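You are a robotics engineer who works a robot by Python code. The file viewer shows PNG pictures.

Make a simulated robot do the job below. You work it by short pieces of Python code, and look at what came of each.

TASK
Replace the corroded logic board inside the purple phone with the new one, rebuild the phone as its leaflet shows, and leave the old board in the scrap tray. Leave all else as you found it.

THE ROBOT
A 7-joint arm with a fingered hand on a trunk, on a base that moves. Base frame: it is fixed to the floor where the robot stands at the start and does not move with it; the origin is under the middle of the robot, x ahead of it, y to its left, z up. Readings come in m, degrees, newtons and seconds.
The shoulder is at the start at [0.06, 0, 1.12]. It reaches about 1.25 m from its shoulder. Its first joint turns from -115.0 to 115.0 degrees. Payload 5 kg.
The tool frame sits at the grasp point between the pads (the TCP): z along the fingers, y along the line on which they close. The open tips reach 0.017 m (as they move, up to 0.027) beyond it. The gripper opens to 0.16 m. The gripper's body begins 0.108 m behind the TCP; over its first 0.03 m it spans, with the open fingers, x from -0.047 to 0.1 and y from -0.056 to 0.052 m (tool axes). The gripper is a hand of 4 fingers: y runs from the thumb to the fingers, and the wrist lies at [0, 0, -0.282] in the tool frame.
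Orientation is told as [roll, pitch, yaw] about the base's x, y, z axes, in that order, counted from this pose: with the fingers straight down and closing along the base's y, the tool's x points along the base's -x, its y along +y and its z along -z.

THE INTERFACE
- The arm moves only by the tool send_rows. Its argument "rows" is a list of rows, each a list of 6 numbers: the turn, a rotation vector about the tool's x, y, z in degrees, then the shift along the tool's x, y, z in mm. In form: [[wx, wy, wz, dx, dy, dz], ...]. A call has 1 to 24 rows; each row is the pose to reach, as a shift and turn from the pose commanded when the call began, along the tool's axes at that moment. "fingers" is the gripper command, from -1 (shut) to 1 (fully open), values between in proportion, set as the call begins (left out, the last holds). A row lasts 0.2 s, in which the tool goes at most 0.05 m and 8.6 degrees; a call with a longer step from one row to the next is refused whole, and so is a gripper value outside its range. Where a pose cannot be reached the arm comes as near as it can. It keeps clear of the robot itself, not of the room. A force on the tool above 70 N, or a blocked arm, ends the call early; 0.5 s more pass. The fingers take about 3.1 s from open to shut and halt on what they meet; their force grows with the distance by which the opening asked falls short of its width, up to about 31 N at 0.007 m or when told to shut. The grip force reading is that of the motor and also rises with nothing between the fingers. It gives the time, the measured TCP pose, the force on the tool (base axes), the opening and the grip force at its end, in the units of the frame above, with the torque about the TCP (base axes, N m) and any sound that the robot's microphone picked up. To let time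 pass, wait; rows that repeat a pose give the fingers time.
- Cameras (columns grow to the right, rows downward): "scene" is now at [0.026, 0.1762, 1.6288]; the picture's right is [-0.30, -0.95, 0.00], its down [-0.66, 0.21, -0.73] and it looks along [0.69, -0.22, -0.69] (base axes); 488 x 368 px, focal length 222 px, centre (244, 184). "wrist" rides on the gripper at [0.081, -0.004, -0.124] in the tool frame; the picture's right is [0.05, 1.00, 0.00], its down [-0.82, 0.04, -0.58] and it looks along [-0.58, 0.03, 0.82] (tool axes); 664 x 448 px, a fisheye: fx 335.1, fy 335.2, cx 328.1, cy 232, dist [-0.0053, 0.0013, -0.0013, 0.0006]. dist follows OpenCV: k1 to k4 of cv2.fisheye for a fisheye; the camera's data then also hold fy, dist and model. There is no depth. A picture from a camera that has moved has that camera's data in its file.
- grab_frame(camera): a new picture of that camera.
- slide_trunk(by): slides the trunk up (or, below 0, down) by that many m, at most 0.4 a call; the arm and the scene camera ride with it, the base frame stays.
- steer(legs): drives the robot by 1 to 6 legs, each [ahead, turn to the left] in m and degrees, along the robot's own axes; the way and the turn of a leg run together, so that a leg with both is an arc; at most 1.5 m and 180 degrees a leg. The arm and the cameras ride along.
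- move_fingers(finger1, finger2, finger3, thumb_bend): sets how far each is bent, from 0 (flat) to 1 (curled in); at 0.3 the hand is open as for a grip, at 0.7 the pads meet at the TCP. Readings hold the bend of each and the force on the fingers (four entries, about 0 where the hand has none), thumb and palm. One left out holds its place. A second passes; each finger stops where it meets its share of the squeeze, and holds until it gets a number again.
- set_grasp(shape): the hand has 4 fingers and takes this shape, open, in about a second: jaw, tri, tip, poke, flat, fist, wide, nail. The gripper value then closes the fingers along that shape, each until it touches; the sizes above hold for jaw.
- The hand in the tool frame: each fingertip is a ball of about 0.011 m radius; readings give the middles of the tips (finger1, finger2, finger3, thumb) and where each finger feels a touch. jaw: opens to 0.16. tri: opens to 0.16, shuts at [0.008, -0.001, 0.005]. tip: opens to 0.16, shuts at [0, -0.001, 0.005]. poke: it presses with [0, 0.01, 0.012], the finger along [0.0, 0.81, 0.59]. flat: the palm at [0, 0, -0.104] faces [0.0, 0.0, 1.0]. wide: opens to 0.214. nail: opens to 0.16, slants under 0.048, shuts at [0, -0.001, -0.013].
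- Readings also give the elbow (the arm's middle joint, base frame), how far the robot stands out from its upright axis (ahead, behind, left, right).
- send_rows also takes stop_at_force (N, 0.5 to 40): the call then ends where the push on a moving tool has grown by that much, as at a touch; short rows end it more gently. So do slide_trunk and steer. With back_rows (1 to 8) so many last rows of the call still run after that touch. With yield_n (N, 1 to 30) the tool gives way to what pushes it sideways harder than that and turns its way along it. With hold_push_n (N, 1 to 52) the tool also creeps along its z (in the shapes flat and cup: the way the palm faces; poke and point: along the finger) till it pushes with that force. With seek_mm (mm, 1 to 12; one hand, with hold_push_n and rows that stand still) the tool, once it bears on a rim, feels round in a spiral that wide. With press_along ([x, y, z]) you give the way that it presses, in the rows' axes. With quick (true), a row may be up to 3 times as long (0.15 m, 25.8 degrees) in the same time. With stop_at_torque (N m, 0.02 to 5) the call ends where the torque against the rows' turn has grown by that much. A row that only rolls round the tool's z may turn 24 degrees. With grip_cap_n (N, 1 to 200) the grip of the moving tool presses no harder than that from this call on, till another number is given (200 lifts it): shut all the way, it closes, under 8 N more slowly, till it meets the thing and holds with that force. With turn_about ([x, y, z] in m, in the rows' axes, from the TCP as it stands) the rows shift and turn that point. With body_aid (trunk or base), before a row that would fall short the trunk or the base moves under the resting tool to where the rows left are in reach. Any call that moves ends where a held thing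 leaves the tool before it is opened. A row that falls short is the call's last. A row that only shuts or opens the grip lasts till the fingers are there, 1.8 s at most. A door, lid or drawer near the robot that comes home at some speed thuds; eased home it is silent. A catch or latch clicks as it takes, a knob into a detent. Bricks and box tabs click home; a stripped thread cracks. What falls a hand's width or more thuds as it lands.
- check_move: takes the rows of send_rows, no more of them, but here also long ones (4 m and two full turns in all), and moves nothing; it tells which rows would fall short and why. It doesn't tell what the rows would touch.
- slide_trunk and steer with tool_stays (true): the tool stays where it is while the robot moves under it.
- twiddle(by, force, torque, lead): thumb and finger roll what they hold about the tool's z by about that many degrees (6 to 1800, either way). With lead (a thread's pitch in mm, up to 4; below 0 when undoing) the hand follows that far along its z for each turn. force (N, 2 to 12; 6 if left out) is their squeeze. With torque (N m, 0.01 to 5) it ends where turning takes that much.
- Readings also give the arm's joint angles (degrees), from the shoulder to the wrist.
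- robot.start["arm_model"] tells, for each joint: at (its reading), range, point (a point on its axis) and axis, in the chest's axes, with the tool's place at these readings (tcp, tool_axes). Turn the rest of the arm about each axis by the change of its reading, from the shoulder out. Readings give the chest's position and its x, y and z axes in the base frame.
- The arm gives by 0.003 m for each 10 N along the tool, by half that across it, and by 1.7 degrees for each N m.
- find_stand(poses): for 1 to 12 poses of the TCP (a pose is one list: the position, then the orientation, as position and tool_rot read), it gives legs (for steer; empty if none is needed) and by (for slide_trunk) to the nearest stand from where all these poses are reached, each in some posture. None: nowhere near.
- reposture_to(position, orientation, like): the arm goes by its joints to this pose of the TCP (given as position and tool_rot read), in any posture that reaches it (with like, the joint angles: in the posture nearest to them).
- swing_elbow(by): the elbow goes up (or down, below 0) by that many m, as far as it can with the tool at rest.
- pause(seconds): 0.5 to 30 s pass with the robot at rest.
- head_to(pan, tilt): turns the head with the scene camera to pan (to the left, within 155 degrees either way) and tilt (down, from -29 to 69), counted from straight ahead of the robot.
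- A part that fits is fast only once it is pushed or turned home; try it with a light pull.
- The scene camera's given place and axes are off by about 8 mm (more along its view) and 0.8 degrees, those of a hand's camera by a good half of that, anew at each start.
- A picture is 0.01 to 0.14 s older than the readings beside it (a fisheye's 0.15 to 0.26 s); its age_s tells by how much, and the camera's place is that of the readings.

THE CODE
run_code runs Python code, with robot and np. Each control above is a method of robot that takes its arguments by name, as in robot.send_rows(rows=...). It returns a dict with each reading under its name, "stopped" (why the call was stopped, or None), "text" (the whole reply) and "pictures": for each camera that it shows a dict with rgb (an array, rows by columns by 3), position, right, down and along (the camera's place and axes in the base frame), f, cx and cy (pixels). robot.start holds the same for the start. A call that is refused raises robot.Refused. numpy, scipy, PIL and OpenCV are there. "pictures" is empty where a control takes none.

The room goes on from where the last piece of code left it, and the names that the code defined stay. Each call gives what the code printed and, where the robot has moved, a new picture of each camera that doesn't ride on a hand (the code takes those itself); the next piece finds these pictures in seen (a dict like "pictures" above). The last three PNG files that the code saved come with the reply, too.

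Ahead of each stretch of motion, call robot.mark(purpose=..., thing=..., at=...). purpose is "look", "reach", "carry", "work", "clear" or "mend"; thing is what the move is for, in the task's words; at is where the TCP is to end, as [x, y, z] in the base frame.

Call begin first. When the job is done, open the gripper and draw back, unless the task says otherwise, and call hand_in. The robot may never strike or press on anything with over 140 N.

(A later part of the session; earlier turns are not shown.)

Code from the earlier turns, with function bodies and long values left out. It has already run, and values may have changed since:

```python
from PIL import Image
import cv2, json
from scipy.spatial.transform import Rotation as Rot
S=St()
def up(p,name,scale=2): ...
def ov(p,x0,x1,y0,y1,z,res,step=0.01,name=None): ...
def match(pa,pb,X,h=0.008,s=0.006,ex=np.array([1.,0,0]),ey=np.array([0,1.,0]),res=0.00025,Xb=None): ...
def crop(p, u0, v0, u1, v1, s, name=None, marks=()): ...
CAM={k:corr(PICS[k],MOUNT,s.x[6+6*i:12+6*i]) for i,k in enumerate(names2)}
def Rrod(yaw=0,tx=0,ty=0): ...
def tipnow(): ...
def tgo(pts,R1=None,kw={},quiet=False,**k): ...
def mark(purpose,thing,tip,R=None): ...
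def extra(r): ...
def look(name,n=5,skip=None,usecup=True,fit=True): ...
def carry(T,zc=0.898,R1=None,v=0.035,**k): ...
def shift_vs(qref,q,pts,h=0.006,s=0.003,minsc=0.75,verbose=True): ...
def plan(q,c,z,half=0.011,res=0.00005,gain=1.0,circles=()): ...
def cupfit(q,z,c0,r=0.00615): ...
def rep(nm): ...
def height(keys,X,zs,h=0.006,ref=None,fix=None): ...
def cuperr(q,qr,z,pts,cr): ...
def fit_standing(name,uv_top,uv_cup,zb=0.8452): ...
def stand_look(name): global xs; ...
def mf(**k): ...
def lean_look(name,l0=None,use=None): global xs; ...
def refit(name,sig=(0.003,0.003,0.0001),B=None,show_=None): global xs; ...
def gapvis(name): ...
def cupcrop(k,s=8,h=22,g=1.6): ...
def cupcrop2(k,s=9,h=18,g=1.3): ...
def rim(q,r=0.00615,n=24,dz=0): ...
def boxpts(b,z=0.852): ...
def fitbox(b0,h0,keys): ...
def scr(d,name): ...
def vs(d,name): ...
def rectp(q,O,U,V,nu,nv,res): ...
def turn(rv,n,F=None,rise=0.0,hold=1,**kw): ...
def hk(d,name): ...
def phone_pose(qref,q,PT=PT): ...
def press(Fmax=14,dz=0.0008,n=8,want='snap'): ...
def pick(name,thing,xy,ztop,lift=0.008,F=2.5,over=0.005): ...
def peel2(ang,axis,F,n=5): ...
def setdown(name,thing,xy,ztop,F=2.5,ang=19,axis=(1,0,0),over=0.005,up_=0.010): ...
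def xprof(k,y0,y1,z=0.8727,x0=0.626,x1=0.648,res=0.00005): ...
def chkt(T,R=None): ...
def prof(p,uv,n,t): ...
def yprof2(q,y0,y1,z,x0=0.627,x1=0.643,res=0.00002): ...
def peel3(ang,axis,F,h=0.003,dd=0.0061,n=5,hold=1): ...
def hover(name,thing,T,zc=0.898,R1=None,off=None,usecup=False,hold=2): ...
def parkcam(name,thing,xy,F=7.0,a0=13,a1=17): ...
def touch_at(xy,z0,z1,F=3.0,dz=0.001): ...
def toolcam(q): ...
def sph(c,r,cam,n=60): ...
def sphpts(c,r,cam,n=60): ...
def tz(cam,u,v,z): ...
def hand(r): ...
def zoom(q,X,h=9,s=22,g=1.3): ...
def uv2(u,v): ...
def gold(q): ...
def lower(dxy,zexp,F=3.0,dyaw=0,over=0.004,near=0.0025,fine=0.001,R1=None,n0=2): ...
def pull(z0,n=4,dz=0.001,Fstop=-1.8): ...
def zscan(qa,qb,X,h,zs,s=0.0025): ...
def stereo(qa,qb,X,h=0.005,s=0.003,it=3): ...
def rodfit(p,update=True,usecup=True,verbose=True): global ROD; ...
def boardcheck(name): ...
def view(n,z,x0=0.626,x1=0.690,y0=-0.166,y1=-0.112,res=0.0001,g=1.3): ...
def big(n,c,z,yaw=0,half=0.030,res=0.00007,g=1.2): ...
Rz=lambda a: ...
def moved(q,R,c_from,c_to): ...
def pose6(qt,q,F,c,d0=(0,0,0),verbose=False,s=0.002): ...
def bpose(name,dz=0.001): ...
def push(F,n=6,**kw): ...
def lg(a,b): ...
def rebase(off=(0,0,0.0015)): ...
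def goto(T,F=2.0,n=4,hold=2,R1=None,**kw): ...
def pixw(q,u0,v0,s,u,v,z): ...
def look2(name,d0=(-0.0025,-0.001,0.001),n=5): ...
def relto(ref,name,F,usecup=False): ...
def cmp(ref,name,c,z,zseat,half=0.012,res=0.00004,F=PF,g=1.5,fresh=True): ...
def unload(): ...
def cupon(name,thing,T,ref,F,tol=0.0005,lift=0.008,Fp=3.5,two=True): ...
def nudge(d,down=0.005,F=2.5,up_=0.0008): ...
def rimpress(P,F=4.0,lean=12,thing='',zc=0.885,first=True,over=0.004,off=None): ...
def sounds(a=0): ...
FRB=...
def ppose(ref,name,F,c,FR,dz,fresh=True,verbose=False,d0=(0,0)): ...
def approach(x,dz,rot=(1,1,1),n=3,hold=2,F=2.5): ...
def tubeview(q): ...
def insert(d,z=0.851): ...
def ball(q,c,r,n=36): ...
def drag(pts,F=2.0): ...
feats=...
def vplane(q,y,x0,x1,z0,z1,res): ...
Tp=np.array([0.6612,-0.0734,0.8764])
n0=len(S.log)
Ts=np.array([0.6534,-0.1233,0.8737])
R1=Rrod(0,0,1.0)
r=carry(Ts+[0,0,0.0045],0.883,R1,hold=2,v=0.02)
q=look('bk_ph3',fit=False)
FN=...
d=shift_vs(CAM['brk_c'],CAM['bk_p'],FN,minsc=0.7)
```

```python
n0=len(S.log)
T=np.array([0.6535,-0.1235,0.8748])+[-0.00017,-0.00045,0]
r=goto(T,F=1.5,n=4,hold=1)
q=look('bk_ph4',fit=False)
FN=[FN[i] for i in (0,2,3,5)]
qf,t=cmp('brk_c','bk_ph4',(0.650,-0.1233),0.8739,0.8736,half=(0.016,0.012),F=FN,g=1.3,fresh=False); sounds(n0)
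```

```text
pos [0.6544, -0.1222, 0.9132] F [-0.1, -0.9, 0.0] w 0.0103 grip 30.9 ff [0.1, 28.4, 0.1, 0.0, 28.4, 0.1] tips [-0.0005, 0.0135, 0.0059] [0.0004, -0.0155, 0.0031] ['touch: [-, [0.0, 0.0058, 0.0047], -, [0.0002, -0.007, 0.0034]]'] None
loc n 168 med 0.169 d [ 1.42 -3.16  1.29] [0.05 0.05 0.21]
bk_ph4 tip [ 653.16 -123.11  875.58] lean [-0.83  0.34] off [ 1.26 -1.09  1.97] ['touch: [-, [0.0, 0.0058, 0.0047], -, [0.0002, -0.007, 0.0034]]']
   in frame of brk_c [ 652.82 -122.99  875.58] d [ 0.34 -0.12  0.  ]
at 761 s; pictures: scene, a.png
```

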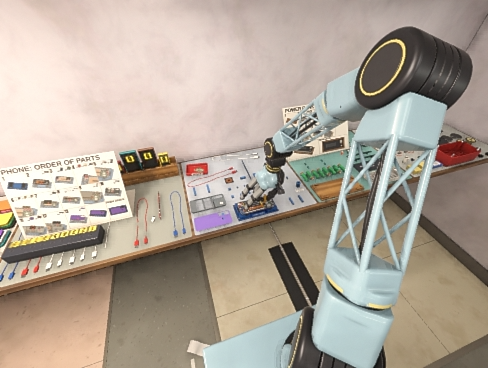

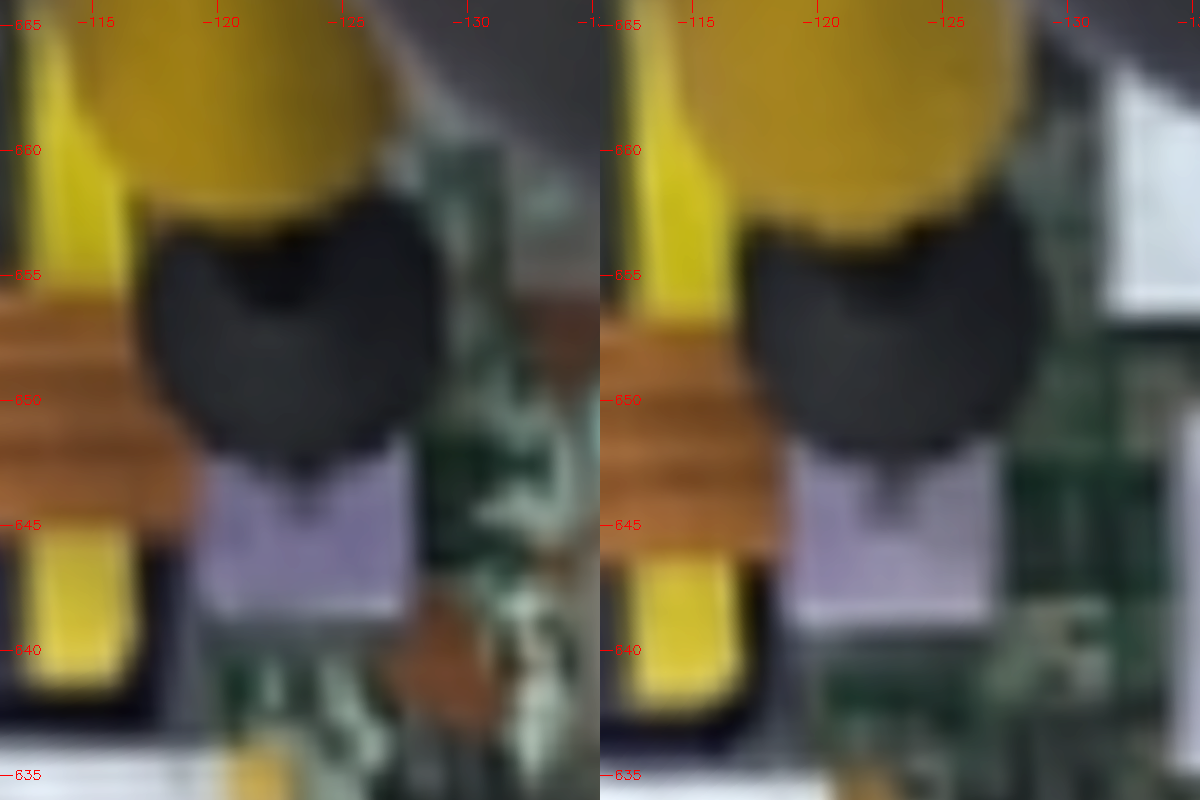

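```python
n0=len(S.log)
R1=Rot.from_euler('y',1.5,degrees=True).as_matrix()@S.R
r=lower((0.0003,-0.0007),0.8740,F=1.2,near=0.0008,n0=1,over=0.003,fine=0.0005,R1=R1)
q=look('bk_p2',fit=False)
qf,t=cmp('brk_c','bk_p2',(0.650,-0.1233),0.8739,0.8736,half=(0.016,0.012),F=FN,g=1.3,fresh=False); sounds(n0)
```

```text
lower: stopped in row 3:  of 9 tip [ 652.2 -122.7  871.6] F [-0.3, 0.0, 0.7] 31.2 []
loc n 163 med 0.193 d [ 1.25 -2.21  0.35] [-0.   -0.14  0.21]
bk_p2 tip [ 654.17 -124.08  874.06] lean [-2.09  0.18] off [ 1.97 -1.36  2.41] ['touch: [-, [0.0001, 0.0065, 0.0058], -, [0.0008, -0.007, 0.0037]]']
   in frame of brk_c [ 654.08 -123.86  874.06] d [ 0.09 -0.22  0.  ]
at 762 s; pictures: scene, a.png
```

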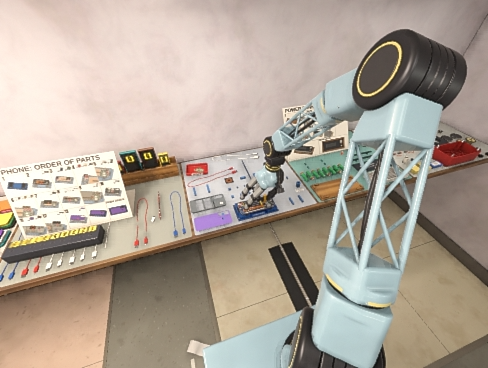

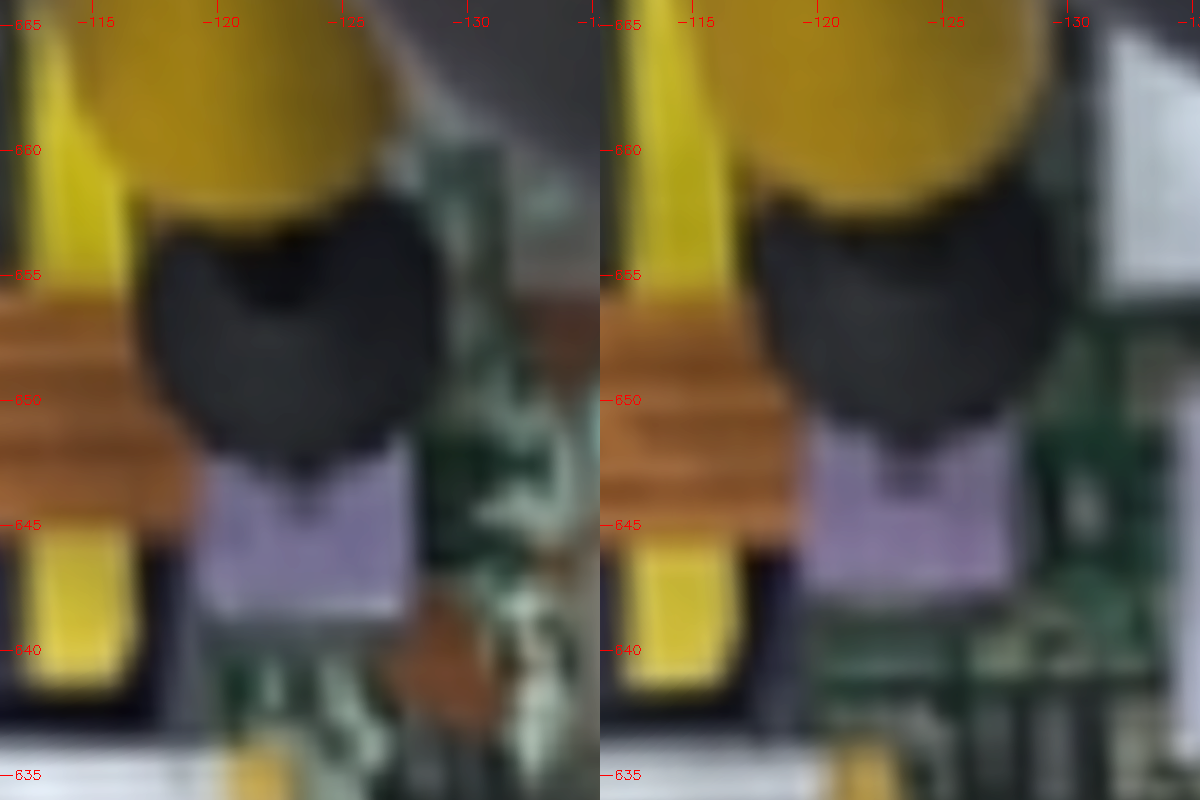

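```python
n0=len(S.log)
mark('work','connector bracket',tipnow()+S.off,Rrod(0,0,20))
S.p=S.p+[-0.0002,0,0.0004]
r=peel3(18,(0,1,0),4.0,h=0,dd=0.006)
q=look('bk_q',fit=False); up(q,'a.png',2)
ims=[ov(k,0.628,0.678,-0.165,-0.012,0.8735,0.0001,0.005) for k in (CAM['e1'],q)]
Image.fromarray(np.clip(np.vstack(ims)*1.3,0,255).astype(np.uint8)).save('b.png'); sounds(n0)
```

```text
peel: tip [ 652.5 -122.8  874.9] F [0.8, 0.4, 4.6] Tq [-0.04, 0.01, -0.01] grip 31.3 ['heard: pop, snap']
loc n 166 med 0.182 d [-0.82 -2.57  0.55] [ 0.09 -0.16  0.25]
bk_q tip [ 653.46 -124.31  875.01] lean [-19.94  -0.01] off [ 0.93 -1.54  0.06] ['touch: [-, [-0.0002, 0.0056, 0.0057], -, [0.0, -0.0073, 0.004]]']
466 763.4 ['heard: pop, snap']
at 763 s; pictures: scene, a.png, b.png
```

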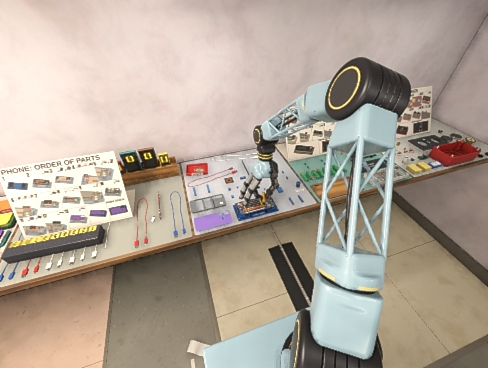

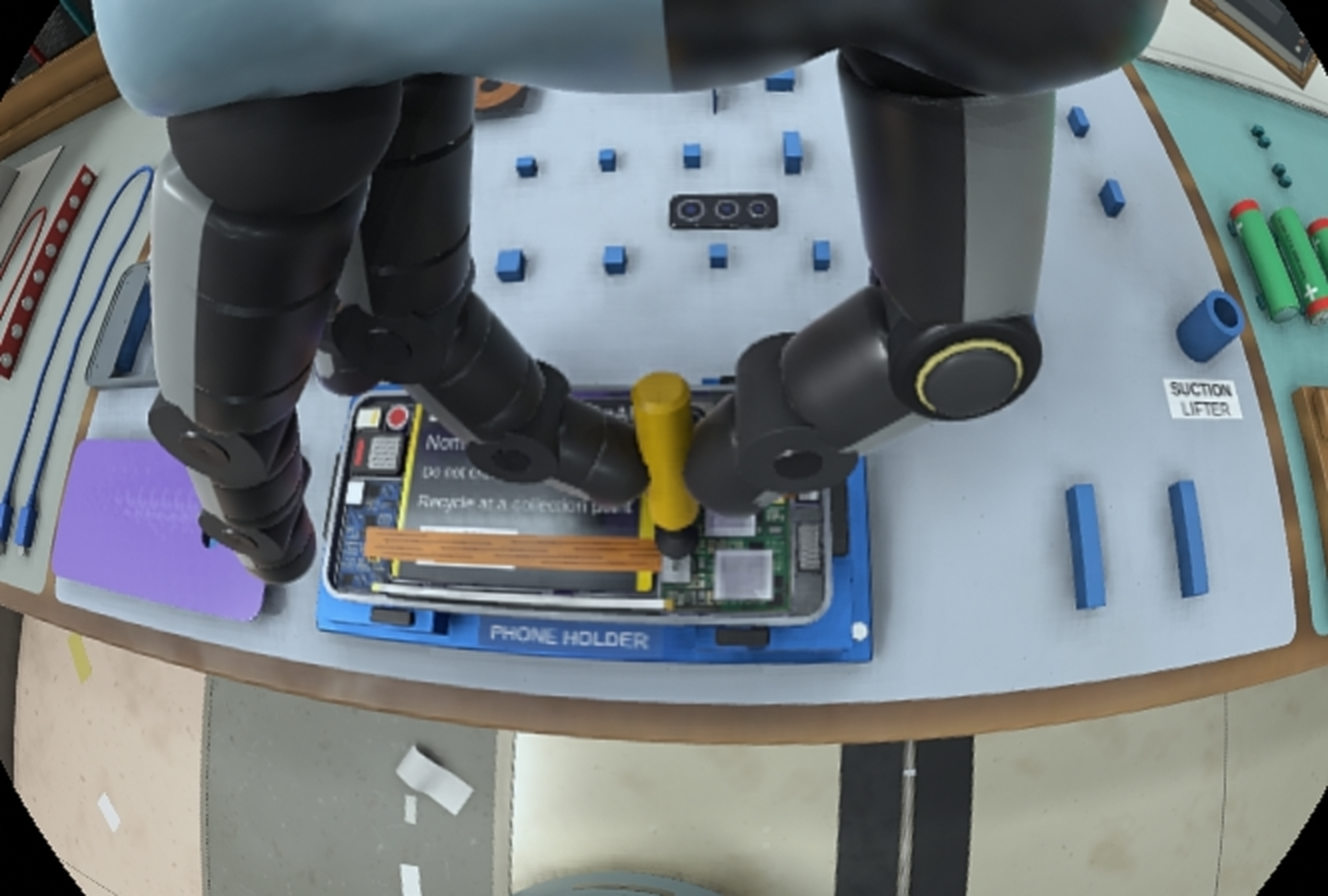

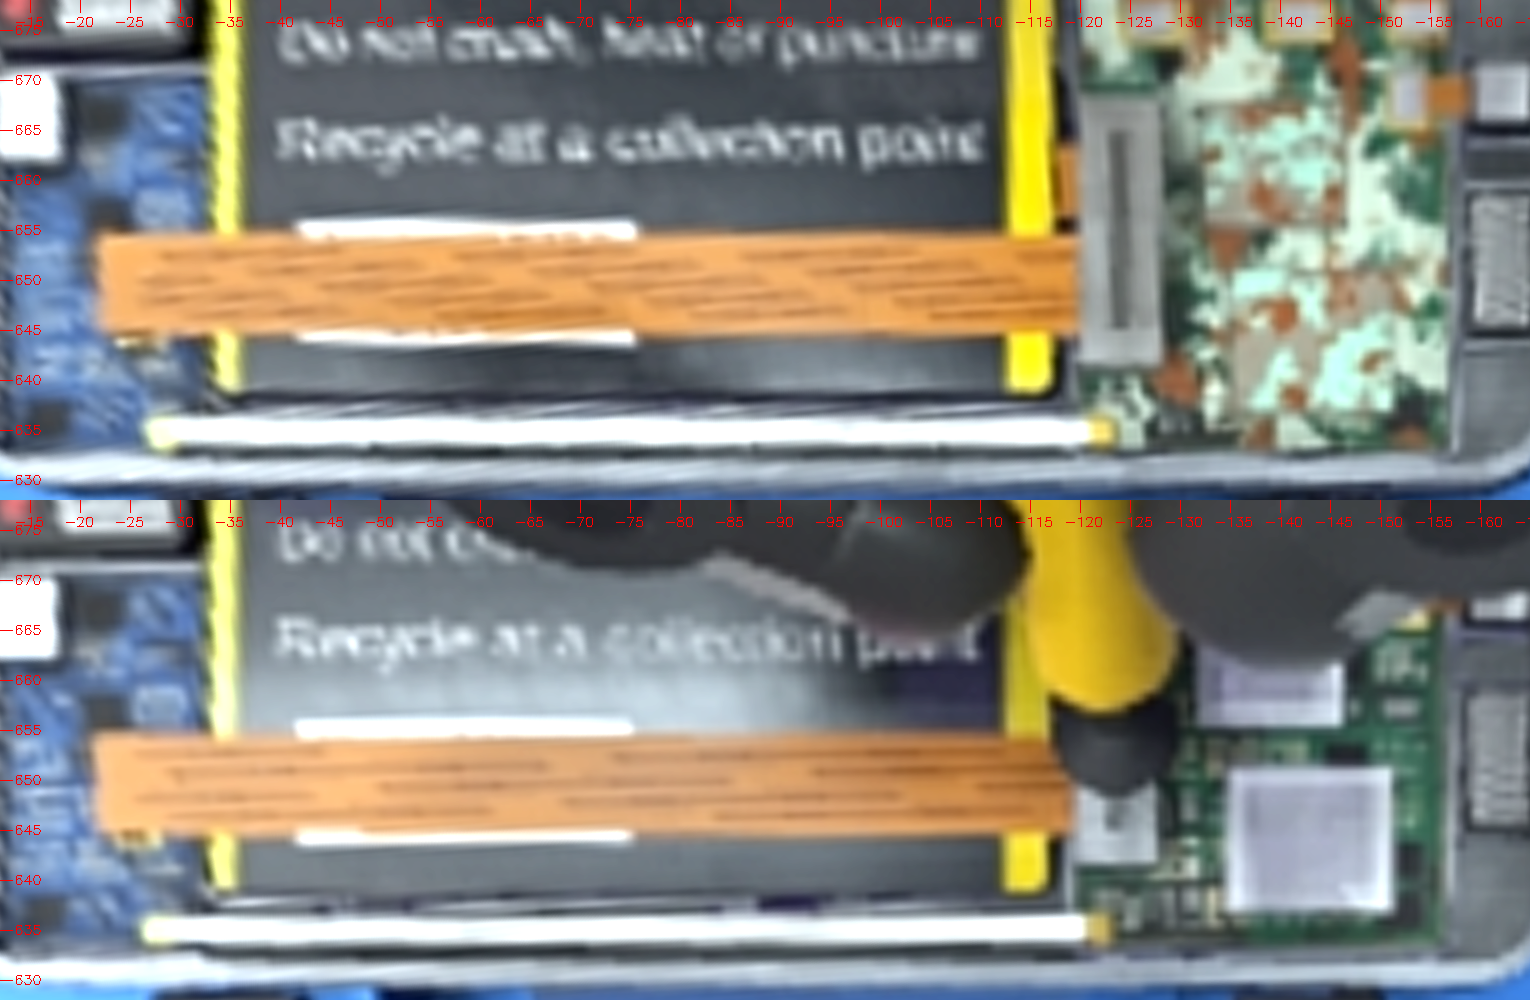

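```python
FR2=[(0.634,-0.166,0.8735,0.005),(0.633,-0.01,0.8735,0.005),(0.6335,-0.15,0.8735,0.004),(0.652,-0.162,0.872,0.005),(0.666,-0.0135,0.872,0.005)]
for ref in ('bk_p2','bk_fp','bk_ph3'):
    qa=CAM[ref]; qb=CAM['bk_q']; print(ref, np.round(qa['position'],3), np.round(qb['position'],3))
    d=shift_vs(qa,qb,FR2,minsc=0.7,verbose=True); print('frame',np.round(d*1000,2))
    for k,f_ in feats.items():
        Y,sc=match(qa,qb,np.array(f_[:3]),f_[3],0.003,res=0.0001); print('  ',k,np.round((Y-f_[:3]-d)[:2]*1000,2),round(float(sc),2))
```

```text
bk_p2 [ 0.559 -0.142  1.041] [ 0.615 -0.141  1.064]
    [ 634.  -166.   873.5] [-0.57 -0.22] 0.82
    [633.  -10.  873.5] [-0.5  0.1] 0.88
    [ 633.5 -150.   873.5] [0.19 0.05] 0.76
    [ 652. -162.  872.] [-0.72 -0.12] 0.84
    [666.  -13.5 872. ] [-0.35  0.1 ] 0.98
frame [-0.5   0.05  0.  ]
   flex end [0.17 0.2 ] 0.89
   flex/yellow [0.31 0.06] 0.96
   flex mid [0.23 1.17] 0.97
   batt corner [ 0.84 -0.01] 0.81
   batt corner2 [ 0.12 -0.04] 0.93
   batt text [0.13 0.05] 0.43
   batt text2 [-2.5  -3.05] -1.0
   chip1 [0.74 0.06] 0.97
   chip1b [ 0.56 -0.18] 0.96
   chip2 [ 0.4  -0.32] 0.96
   coax f [ 0.39 -0.07] 0.88
   coax r [0.2  0.39] 0.87
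bk_fp [ 0.56  -0.093  1.04 ] [ 0.615 -0.141  1.064]
    [ 634.  -166.   873.5] [-0.33  0.43] 0.94
    [633.  -10.  873.5] [-0.4   0.55] 0.88
    [ 633.5 -150.   873.5] [ 0.34 -0.52] 0.8
    [ 652. -162.  872.] [0.59 0.26] 0.79
    [666.  -13.5 872. ] [-0.03  0.63] 0.95
frame [-0.03  0.43  0.  ]
   flex end [0.   0.07] 0.9
   flex/yellow [-0.   -0.03] 0.98
   flex mid [-0.06 -0.21] 0.97
   batt corner [0.71 0.03] 0.77
   batt corner2 [-0.13 -0.02] 0.96
   batt text [-0.2   0.31] 0.52
   batt text2 [ 3.03 -1.43] -1.0
   chip1 [ 0.32 -0.09] 0.91
   chip1b [ 0.34 -0.74] 0.94
   chip2 [-0.02 -0.58] 0.97
   coax f [-0.08 -0.11] 0.93
   coax r [0.07 0.2 ] 0.94
bk_ph3 [ 0.554 -0.141  1.043] [ 0.615 -0.141  1.064]
    [ 634.  -166.   873.5] [-0.21 -0.16] 0.83
    [633.  -10.  873.5] [-0.13  0.55] 0.87
    [ 633.5 -150.   873.5] [ 1.11 -0.01] 0.78
    [ 652. -162.  872.] [-0.68  0.08] 0.86
    [666.  -13.5 872. ] [-0.13  0.48] 0.97
frame [-0.13  0.08  0.  ]
   flex end [0.13 0.48] 0.89
   flex/yellow [0.26 0.25] 0.93
   flex mid [0.2  1.05] 0.96
   batt corner [0.74 0.33] 0.85
   batt corner2 [0.08 0.18] 0.94
   batt text [0.21 0.4 ] 0.48
   batt text2 [-2.87 -3.08] -1.0
   chip1 [0.37 0.32] 0.89
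   chip1b [ 0.38 -0.02] 0.98
   chip2 [0.24 0.14] 0.96
   coax f [0.04 0.48] 0.95
   coax r [0.08 0.53] 0.92
at 763 s; pictures: none, as the robot has not moved
```

```python
for k in ('pt1','pt2','bc_q','bt_h','nb_r','nb_p7','bt_q','bt_p'):
    q=CAM[k]; print(k,np.round(q['tipw']*1000,2),np.round(np.degrees(q['axw'][:2]),1),np.round(q['position'],3))
sounds(330)
ims=[ov(k,0.628,0.706,-0.170,-0.108,0.872,0.0001,0.005) for k in (CAM['cx_r'],CAM['bk_fp'],CAM['bk_q'])]
Image.fromarray(np.clip(np.hstack(ims)*1.2,0,255).astype(np.uint8)).save('b.png')
```

```text
pt1 [ 660.84 -132.01  872.58] [-0.1 12.2] [ 0.559 -0.184  1.028]
pt2 [ 690.41 -121.25  875.99] [ 0.1 12.1] [ 0.588 -0.173  1.032]
bc_q [ 691.16 -126.    875.66] [17.8  0.5] [ 0.541 -0.148  0.993]
bt_h [864.37 130.7  865.37] [2.2 1.1] [0.756 0.109 1.024]
nb_r [ 663.73 -138.15  878.59] [-0.2 18. ] [ 0.563 -0.209  1.026]
nb_p7 [ 663.12 -138.62  871.61] [0.2 0.2] [ 0.562 -0.158  1.034]
bt_q [667.95 -75.27 875.52] [ 1.6 19.8] [ 0.562 -0.146  1.021]
bt_p [667.91 -75.32 874.6 ] [1.9 0.5] [ 0.563 -0.095  1.035]
353 545.9 ['heard: snap']
376 589.6 ['heard: snap']
384 606.3 ['heard: snap']
397 631.0 ['heard: snap']
405 644.1 ['heard: pop, snap']
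408 651.9 ['heard: snap']
417 668.2 ['heard: snap']
447 730.9 ['heard: snap']
453 743.4 ['heard: snap']
459 753.7 ['heard: pop']
462 758.0 ['heard: snap']
466 763.4 ['heard: pop, snap']
at 763 s; pictures: b.png
```

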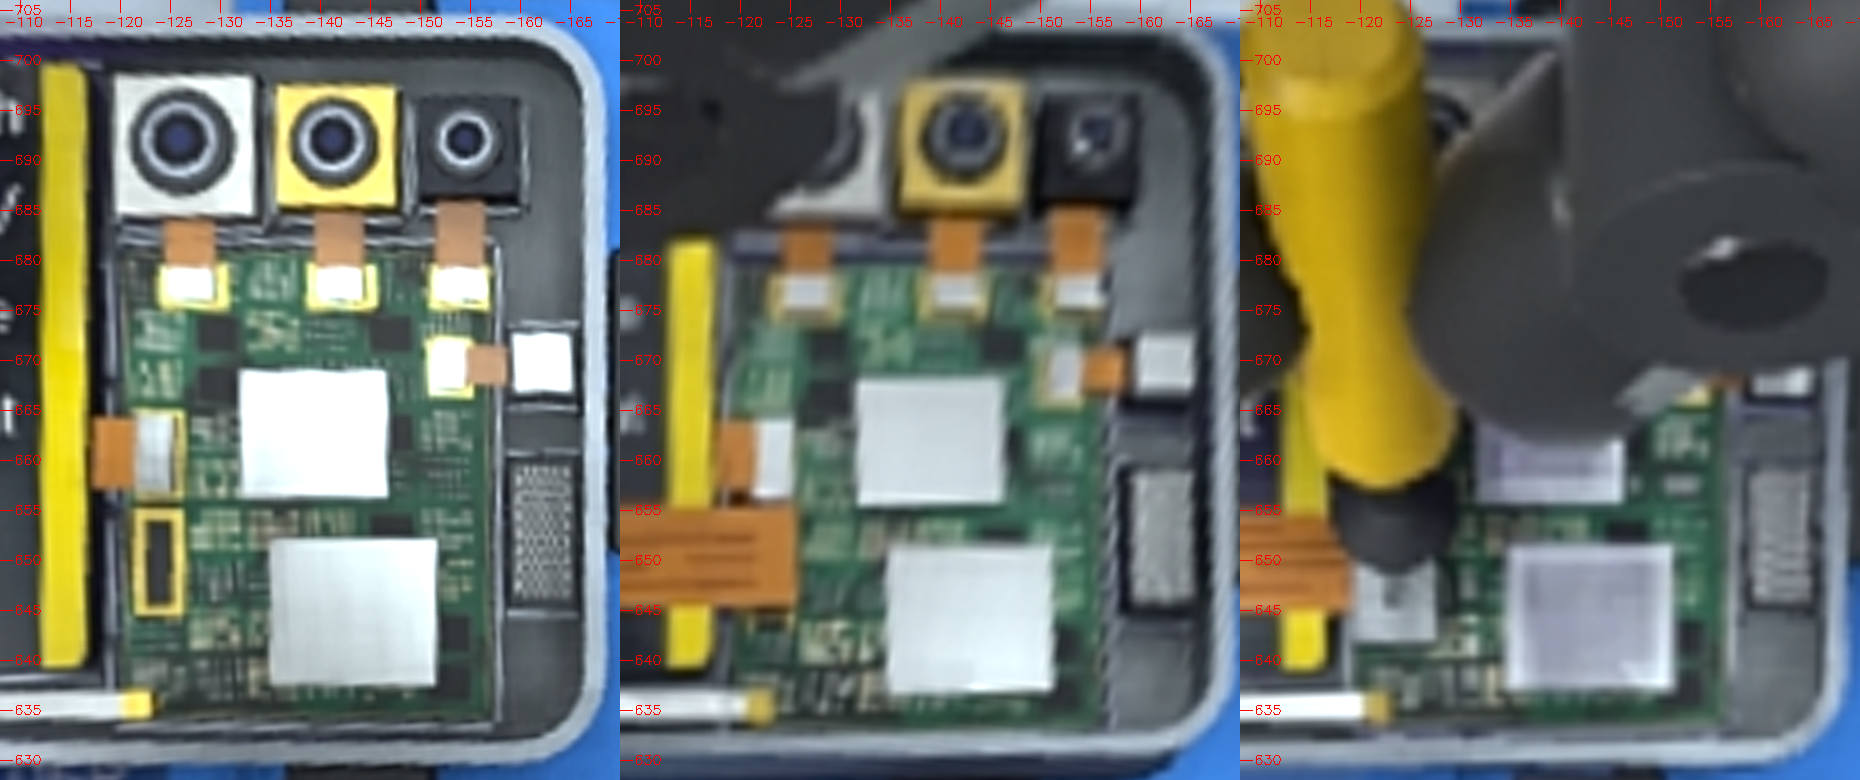

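```python
n0=len(S.log)
unload()
def rimy(P,F=4.0,lean=14,thing='',zc=0.883,purpose='mend',over=0.004,off=None):
    """press on P with the far rim of the cup, the lifter leaning away from the robot"""
    R1=Rrod(0,0,lean); T=np.array(P)+[-0.0061*np.cos(np.radians(lean)),0,0.0061*np.sin(np.radians(lean))]
    if off is not None: S.off=np.array(off,float)
    mark(purpose,thing,T,R1)
    r=carry(T+[0,0,0.004],zc,R1,hold=0,v=0.02)
    return lower((0,0),T[2],F=F,near=0.002,n0=1,over=over)
r=rimy((0.6605,-0.139,0.8713),F=5,thing='new logic board',off=(0.001,-0.0018,0.0015),zc=0.881)
q=look('pt3',fit=False); up(q,'a.png',2); sounds(n0)
```

```text
lower: stopped in row 6:  of 7 tip [ 653.6 -137.2  870.7] F [0.3, 0.3, 2.3] 30.7 ['heard: snap']
loc n 185 med 0.192 d [ 0.24 -1.97 -0.05] [ 0.09 -0.03  0.27]
pt3 tip [ 654.97 -138.84  871.74] lean [-13.78  -0.08] off [ 1.39 -1.64  1.02] ['touch: [-, [0.0002, 0.0059, 0.0043], -, [-0.0002, -0.0073, 0.004]]']
468 766.1 ['heard: snap']
at 766 s; pictures: scene, a.png
```

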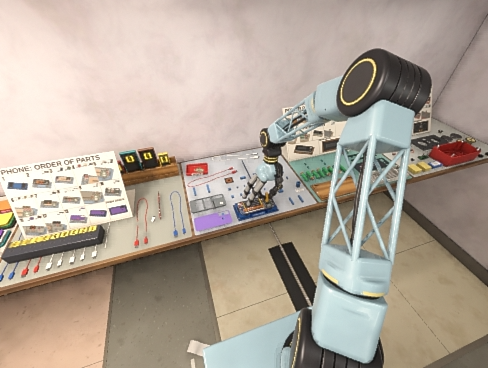

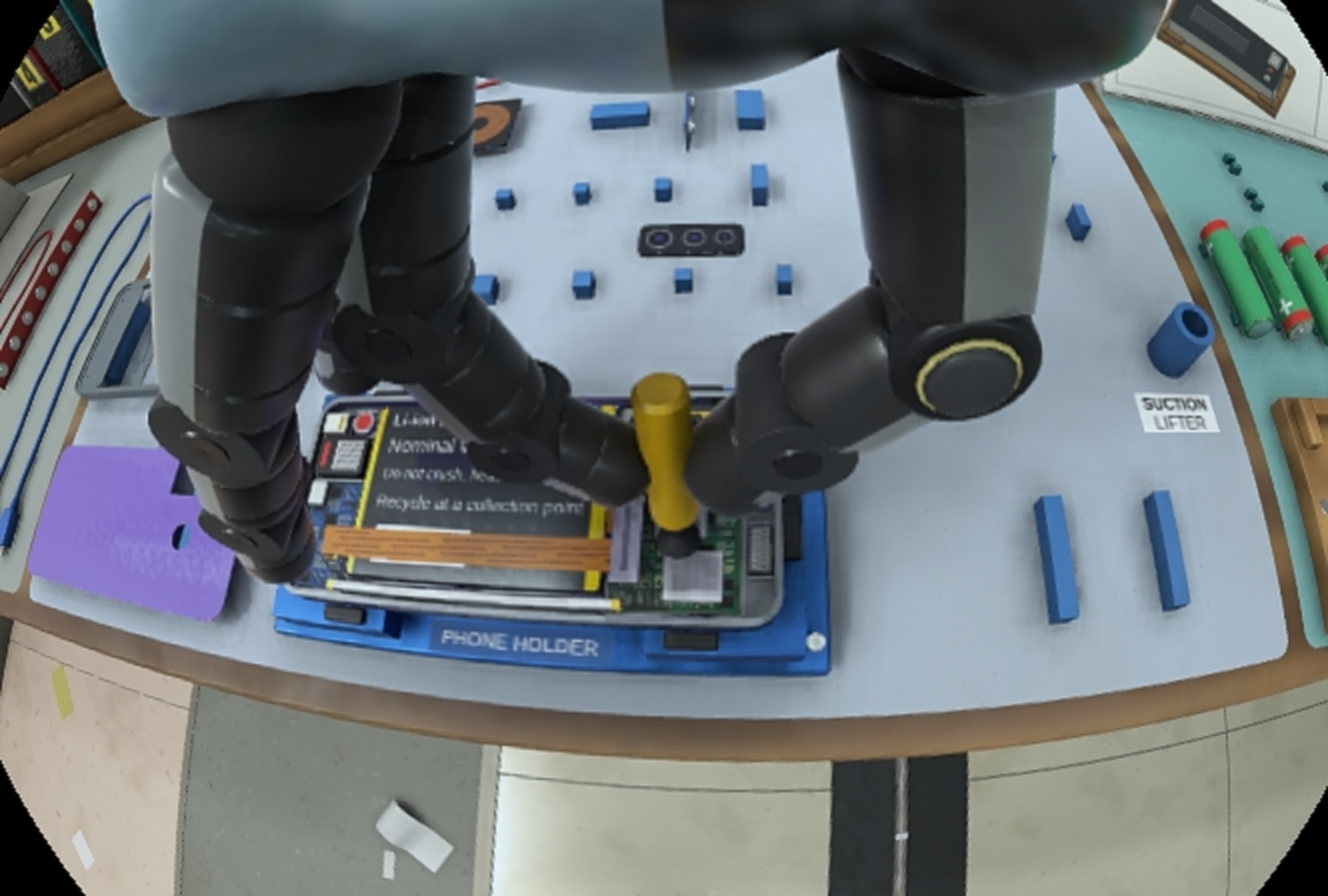

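```python
print(set(e for l in S.log for e in l[2]['text'].split('\n') if e.startswith('heard')))
qa=CAM['bk_fp']; qb=CAM['pt3']
d=shift_vs(qa,qb,FR2,minsc=0.7,verbose=True); print('frame',np.round(d*1000,2))
for k,f_ in feats.items():
    Y,sc=match(qa,qb,np.array(f_[:3]),f_[3],0.003,res=0.0001); print('  ',k,np.round((Y-f_[:3]-d)[:2]*1000,2),round(float(sc),2))
print(np.round(CAM['e1']['position'],3), np.round(qb['position'],3))
ims=[ov(k,0.628,0.678,-0.140,-0.105,0.8739,0.00006,0.005) for k in (CAM['e1'],CAM['brk_c'],qb)]
Image.fromarray(np.clip(np.hstack(ims)*1.2,0,255).astype(np.uint8)).save('b.png')
```

```text
{'heard: snap', 'heard: pop', 'heard: pop, snap'}
    [ 634.  -166.   873.5] [-0.03  0.43] 0.66
    [633.  -10.  873.5] [-0.74 -1.05] 0.51
    [ 633.5 -150.   873.5] [ 0.21 -0.78] 0.92
    [ 652. -162.  872.] [-0.3   0.15] 0.77
    [666.  -13.5 872. ] [0.24 0.7 ] 0.95
frame [0.21 0.15 0.  ]
   flex end [ 0.29 -0.2 ] 0.81
   flex/yellow [0.01 0.05] 0.95
   flex mid [0.36 0.95] 0.6
   batt corner [-0.02  0.25] 0.83
   batt corner2 [0.05 0.15] 0.97
   batt text [-0.38  0.27] 0.83
   batt text2 [-1.12  1.89] 0.26
   chip1 [-0.13 -0.28] 0.88
   chip1b [ 0.41 -0.79] 0.92
   chip2 [ 0.17 -2.22] 0.61
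   coax f [-0.12  0.04] 0.94
   coax r [-0.04  0.21] 0.92
[ 0.588 -0.147  1.062] [ 0.596 -0.156  1.055]
at 766 s; pictures: b.png
```

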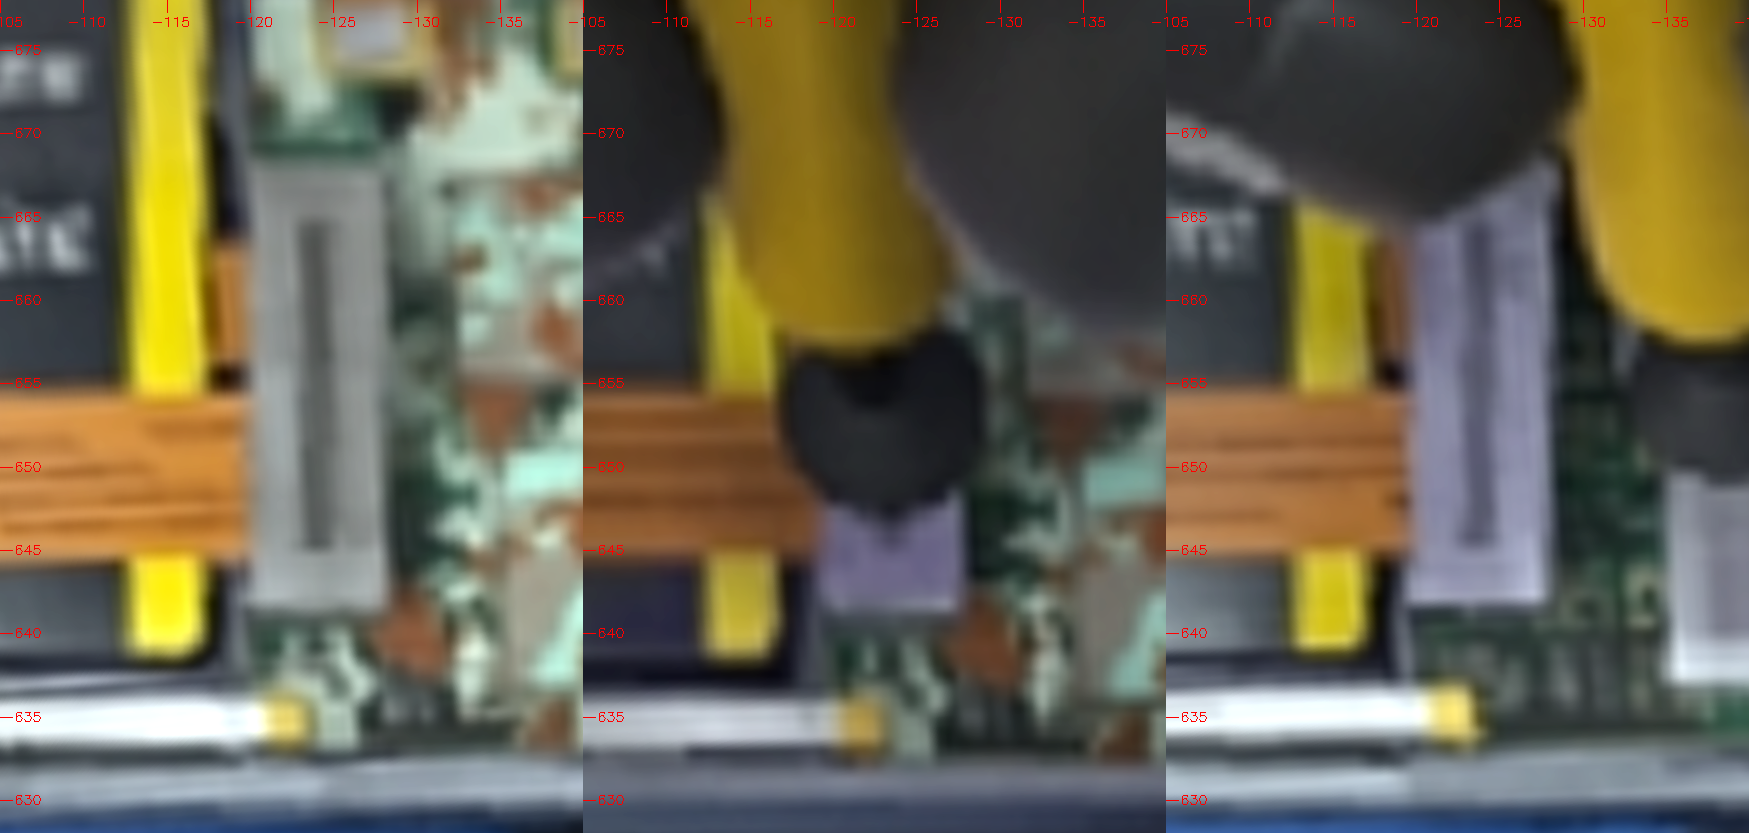

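```python
ims=[cv2.resize(CAM[k]['rgb'][::-1,::-1],None,fx=1.3,fy=1.3) for k in ('b1','b3','mid_o','mid_p')]
Image.fromarray(np.vstack([np.hstack(ims[:2]),np.hstack(ims[2:])])).save('a.png')
ims=[ov(CAM[k],0.622,0.712,-0.176,-0.0,z,0.00012,0.01) for k,z in (('b1',0.875),('b3',0.875))]
Image.fromarray(np.clip(np.vstack(ims)*1.2,0,255).astype(np.uint8)).save('b.png')
for i in range(186,201): l=S.log[i]; print(i,l[2]['clock'],l[1],l[2]['position'],l[2]['tool_rot'],l[2]['force'],extra(l[2]))
```

```text
186 275.3 {'stop_at_force': 3.0} [0.6689, -0.1065, 0.9078] [5.7, -5.6, -0.7] [-0.1, 0.0, 0.9] ['heard: snap', "stopped in row 7: the force on the tool changed by as much as was asked; the commanded pose now lies on the row's line, as far along as the tool got"]
187 276.1 {} [0.6686, -0.1064, 0.9078] [5.7, -5.8, -0.4] [-0.2, -0.1, 3.4] []
188 276.6 {} [0.6687, -0.1065, 0.9077] [5.7, -5.8, -0.4] [0.5, 0.0, 5.6] []
189 277.1 {} [0.6687, -0.1065, 0.9077] [5.7, -5.8, -0.4] [-0.3, 0.1, 6.1] []
190 277.8 {} [0.6693, -0.1081, 0.9076] [5.5, -6.0, -0.3] [0.2, 0.3, 6.8] []
191 278.3 {} [0.6691, -0.1079, 0.9074] [5.5, -6.0, -0.3] [0.7, -0.1, 9.6] []
192 278.8 {} [0.6695, -0.108, 0.9072] [5.5, -6.0, -0.3] [-0.1, 0.6, 12.8] []
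193 279.3 {} [0.6696, -0.1084, 0.9072] [5.5, -6.0, -0.3] [0.3, 2.0, 12.4] []
194 279.8 {} [0.6692, -0.1081, 0.9071] [5.5, -6.0, -0.3] [0.5, 0.7, 15.9] []
195 282.1 {} [0.6677, -0.1076, 0.9177] [5.5, -5.6, -0.3] [0.1, -0.2, 0.5] ['heard: pop']
196 284.8 {} [0.7601, 0.1043, 0.8955] [5.5, -5.6, -0.3] [0.5, -0.4, 0.6] []
197 285.9 {'stop_at_force': 2.0} [0.7615, 0.1008, 0.8917] [5.5, -5.6, -0.3] [0.4, -0.2, 1.3] ["stopped in row 3: the force on the tool changed by as much as was asked; the commanded pose now lies on the row's line, as far along as the tool got"]
198 287.5 {'hold_push_n': 2.5} [0.7619, 0.0886, 0.8899] [24.3, -5.4, -2.5] [-0.4, -0.7, 3.9] []
199 288.3 {} [0.7618, 0.0884, 0.8977] [24.4, -5.3, -2.5] [0.2, 0.7, -0.3] []
200 291.2 {} [0.6891, -0.128, 0.9372] [5.5, -5.1, -0.2] [-0.2, 0.4, 0.0] []
at 766 s; pictures: a.png, b.png
```

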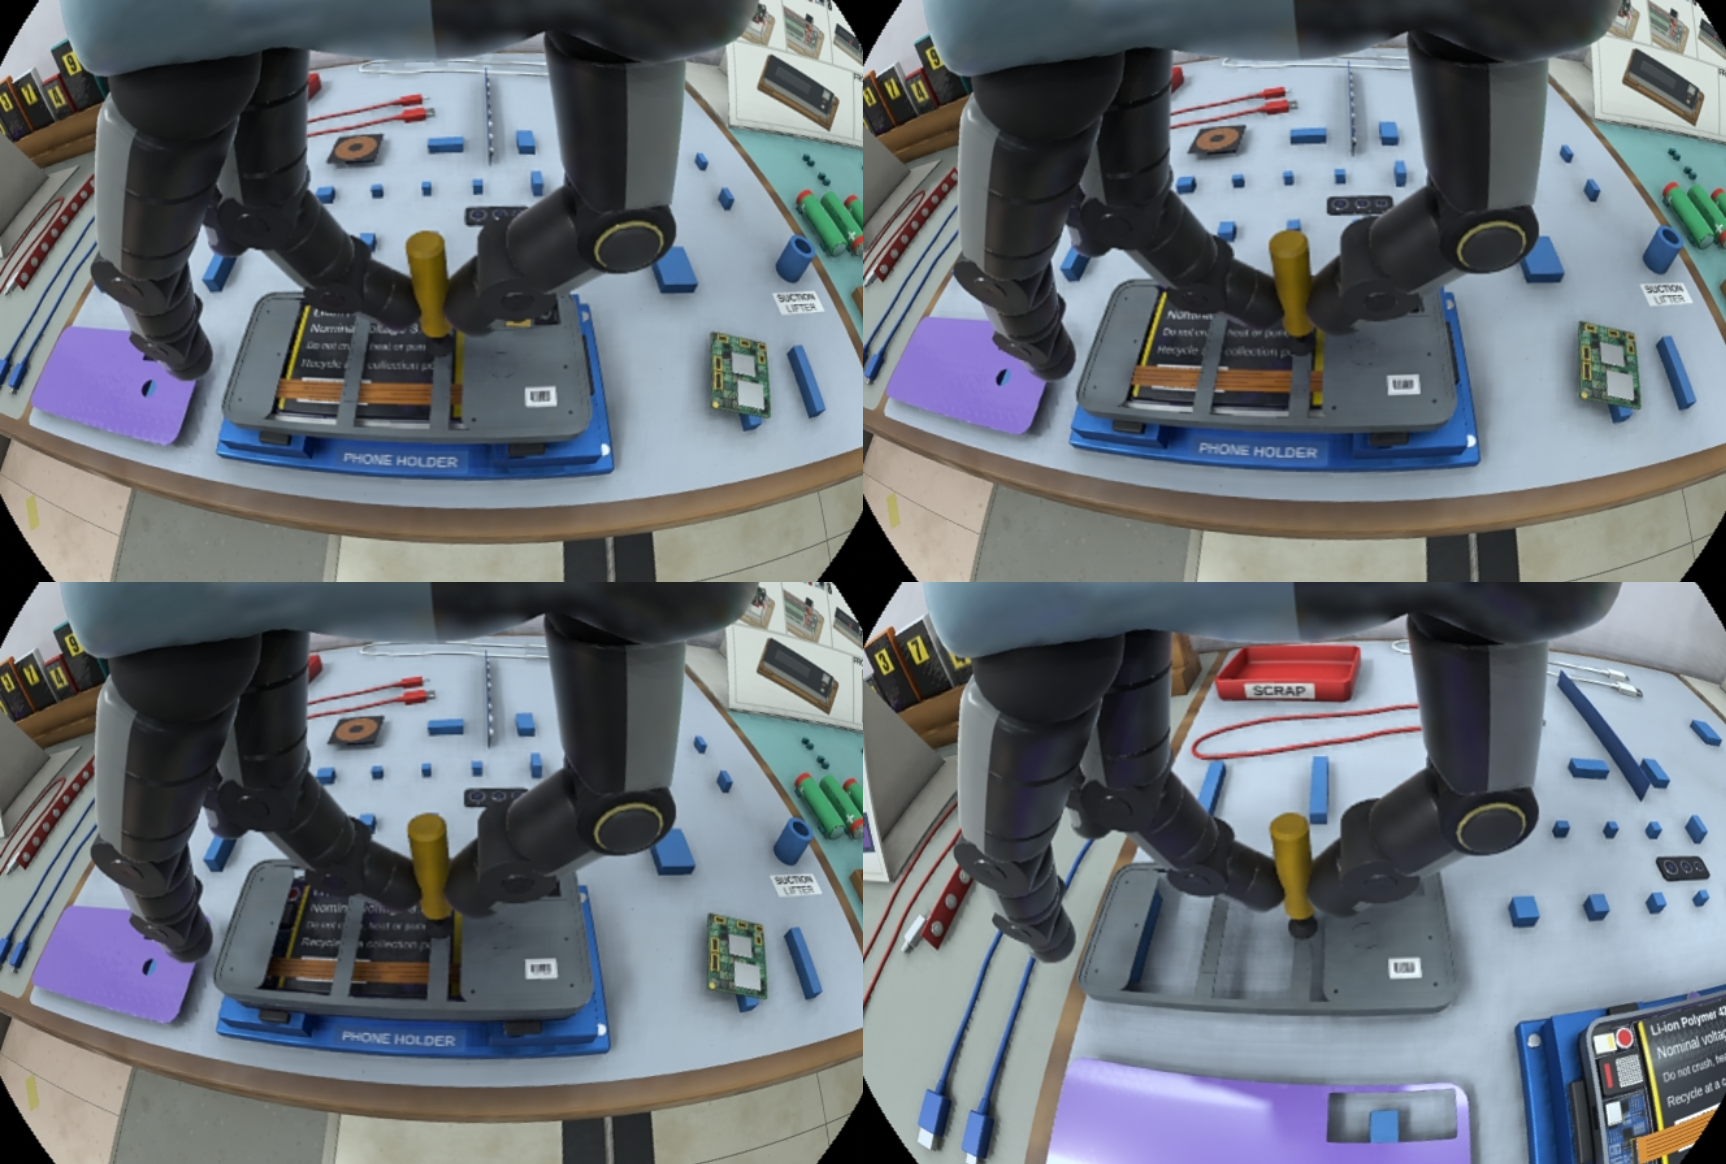

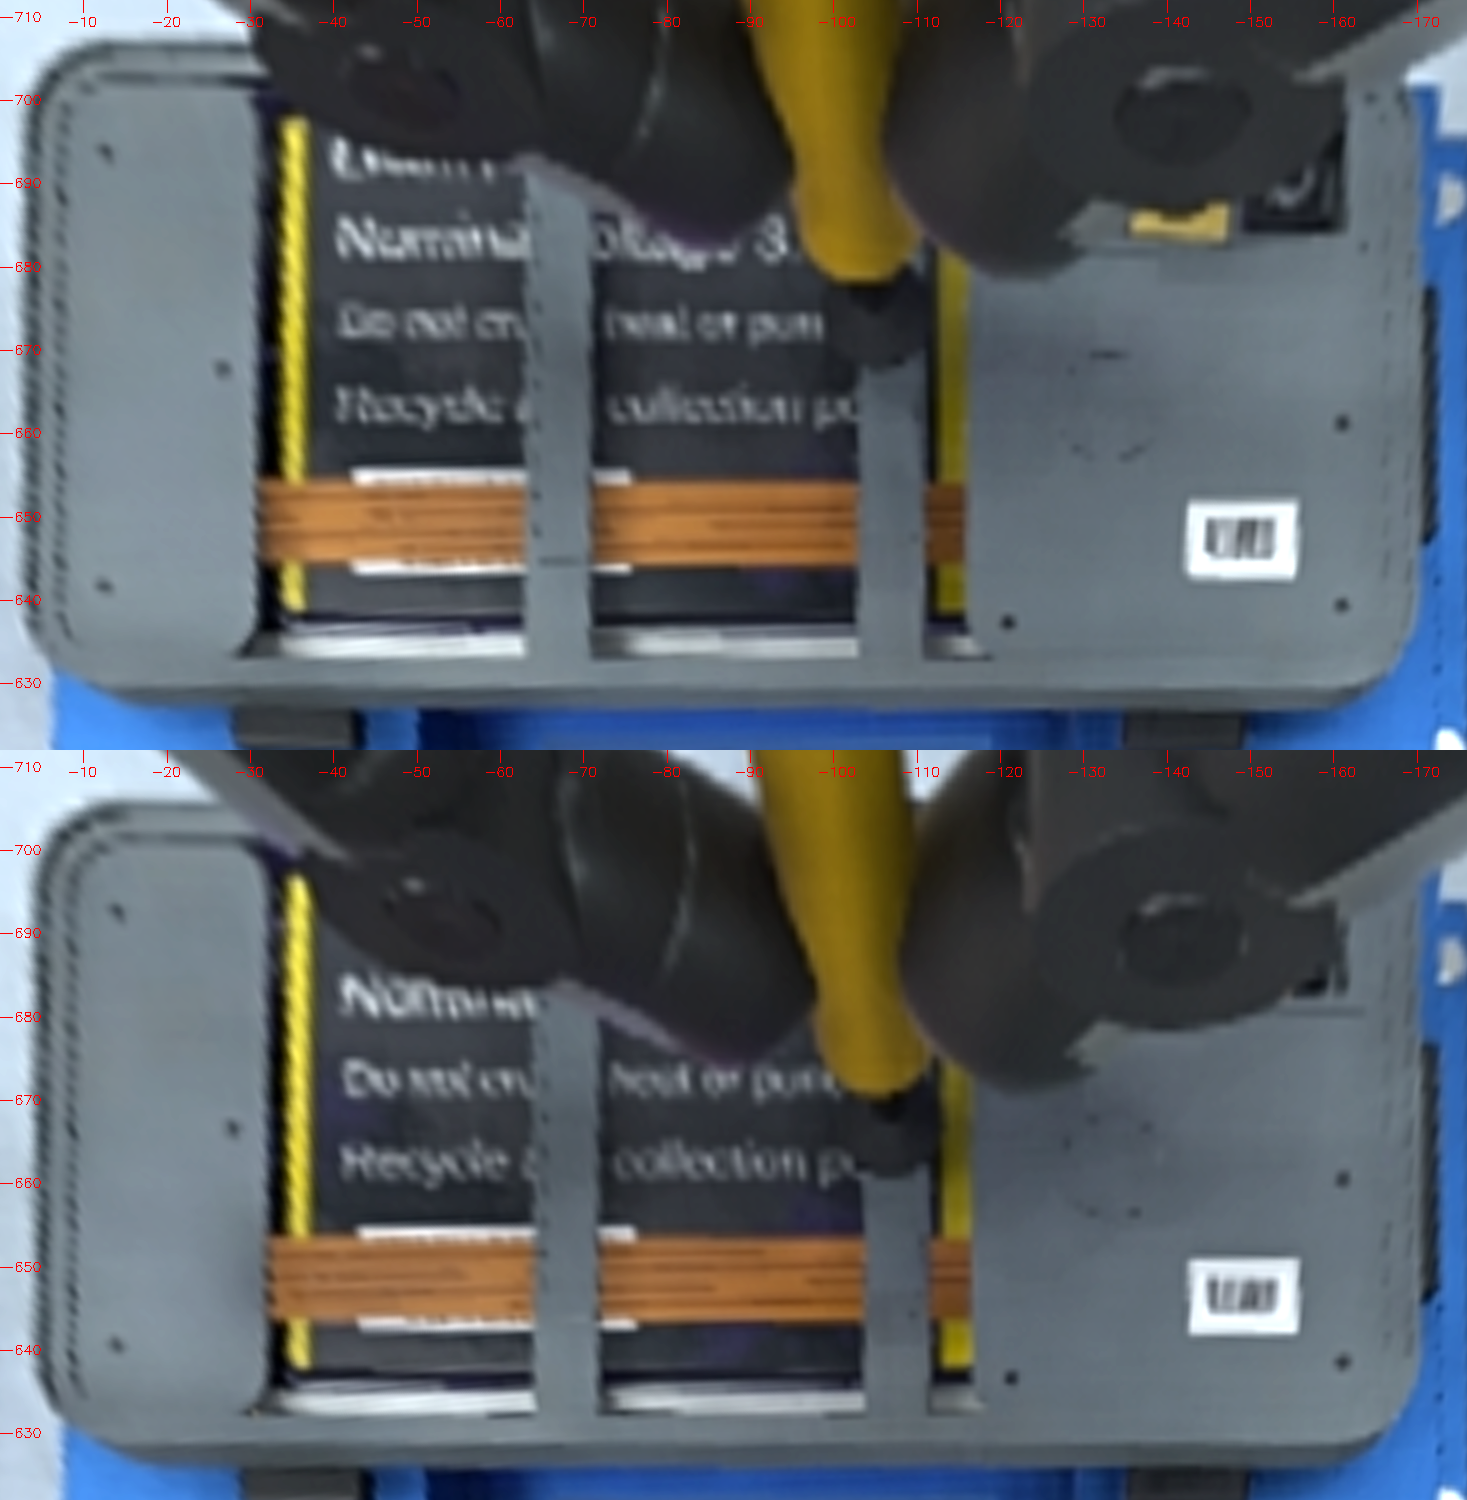

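```python
n0=len(S.log)
R1=Rrod(0,0,0); Tm=np.array([0.7587,0.1003,0.8589])
mark('reach','midframe',Tm,R1)
S.p=S.p+[0,0,-0.0005]; S.off=np.array([0.0,-0.001,0.001])
t0=tipnow(); V=np.array([0.722,-0.055,0.893])
r=tgo([[t0[0],t0[1],0.892],V],R1,v=0.035,rad=0.018,quiet=True,hold=1,Rspan=(0.1,0.95)); print(r['force'],extra(r))
q=look('ph_chk'); up(q,'a.png',2)
ims=[ov(k,0.628,0.706,-0.170,-0.108,0.8725,0.0001,0.005) for k in (CAM['cx_r'],CAM['bk_fp'],q)]
Image.fromarray(np.clip(np.hstack(ims)*1.2,0,255).astype(np.uint8)).save('b.png'); sounds(n0)
```

```text
[-0.9, -0.2, -0.8] []
rod tip [ 4.4  -1.47 39.88] pitch 5.43 roll -4.37 med 0.11 pinch x 1.10
loc n 203 med 0.148 d [-2.86 -4.6   1.4 ] [-0.19 -0.18  0.23]
ph_chk tip [721.88 -59.07 894.62] lean [0.74 0.26] off [-0.52 -4.23  1.41] ['touch: [-, [-0.0002, 0.0064, 0.005], -, [0.0006, -0.0074, 0.0042]]']
at 768 s; pictures: scene, a.png, b.png
```

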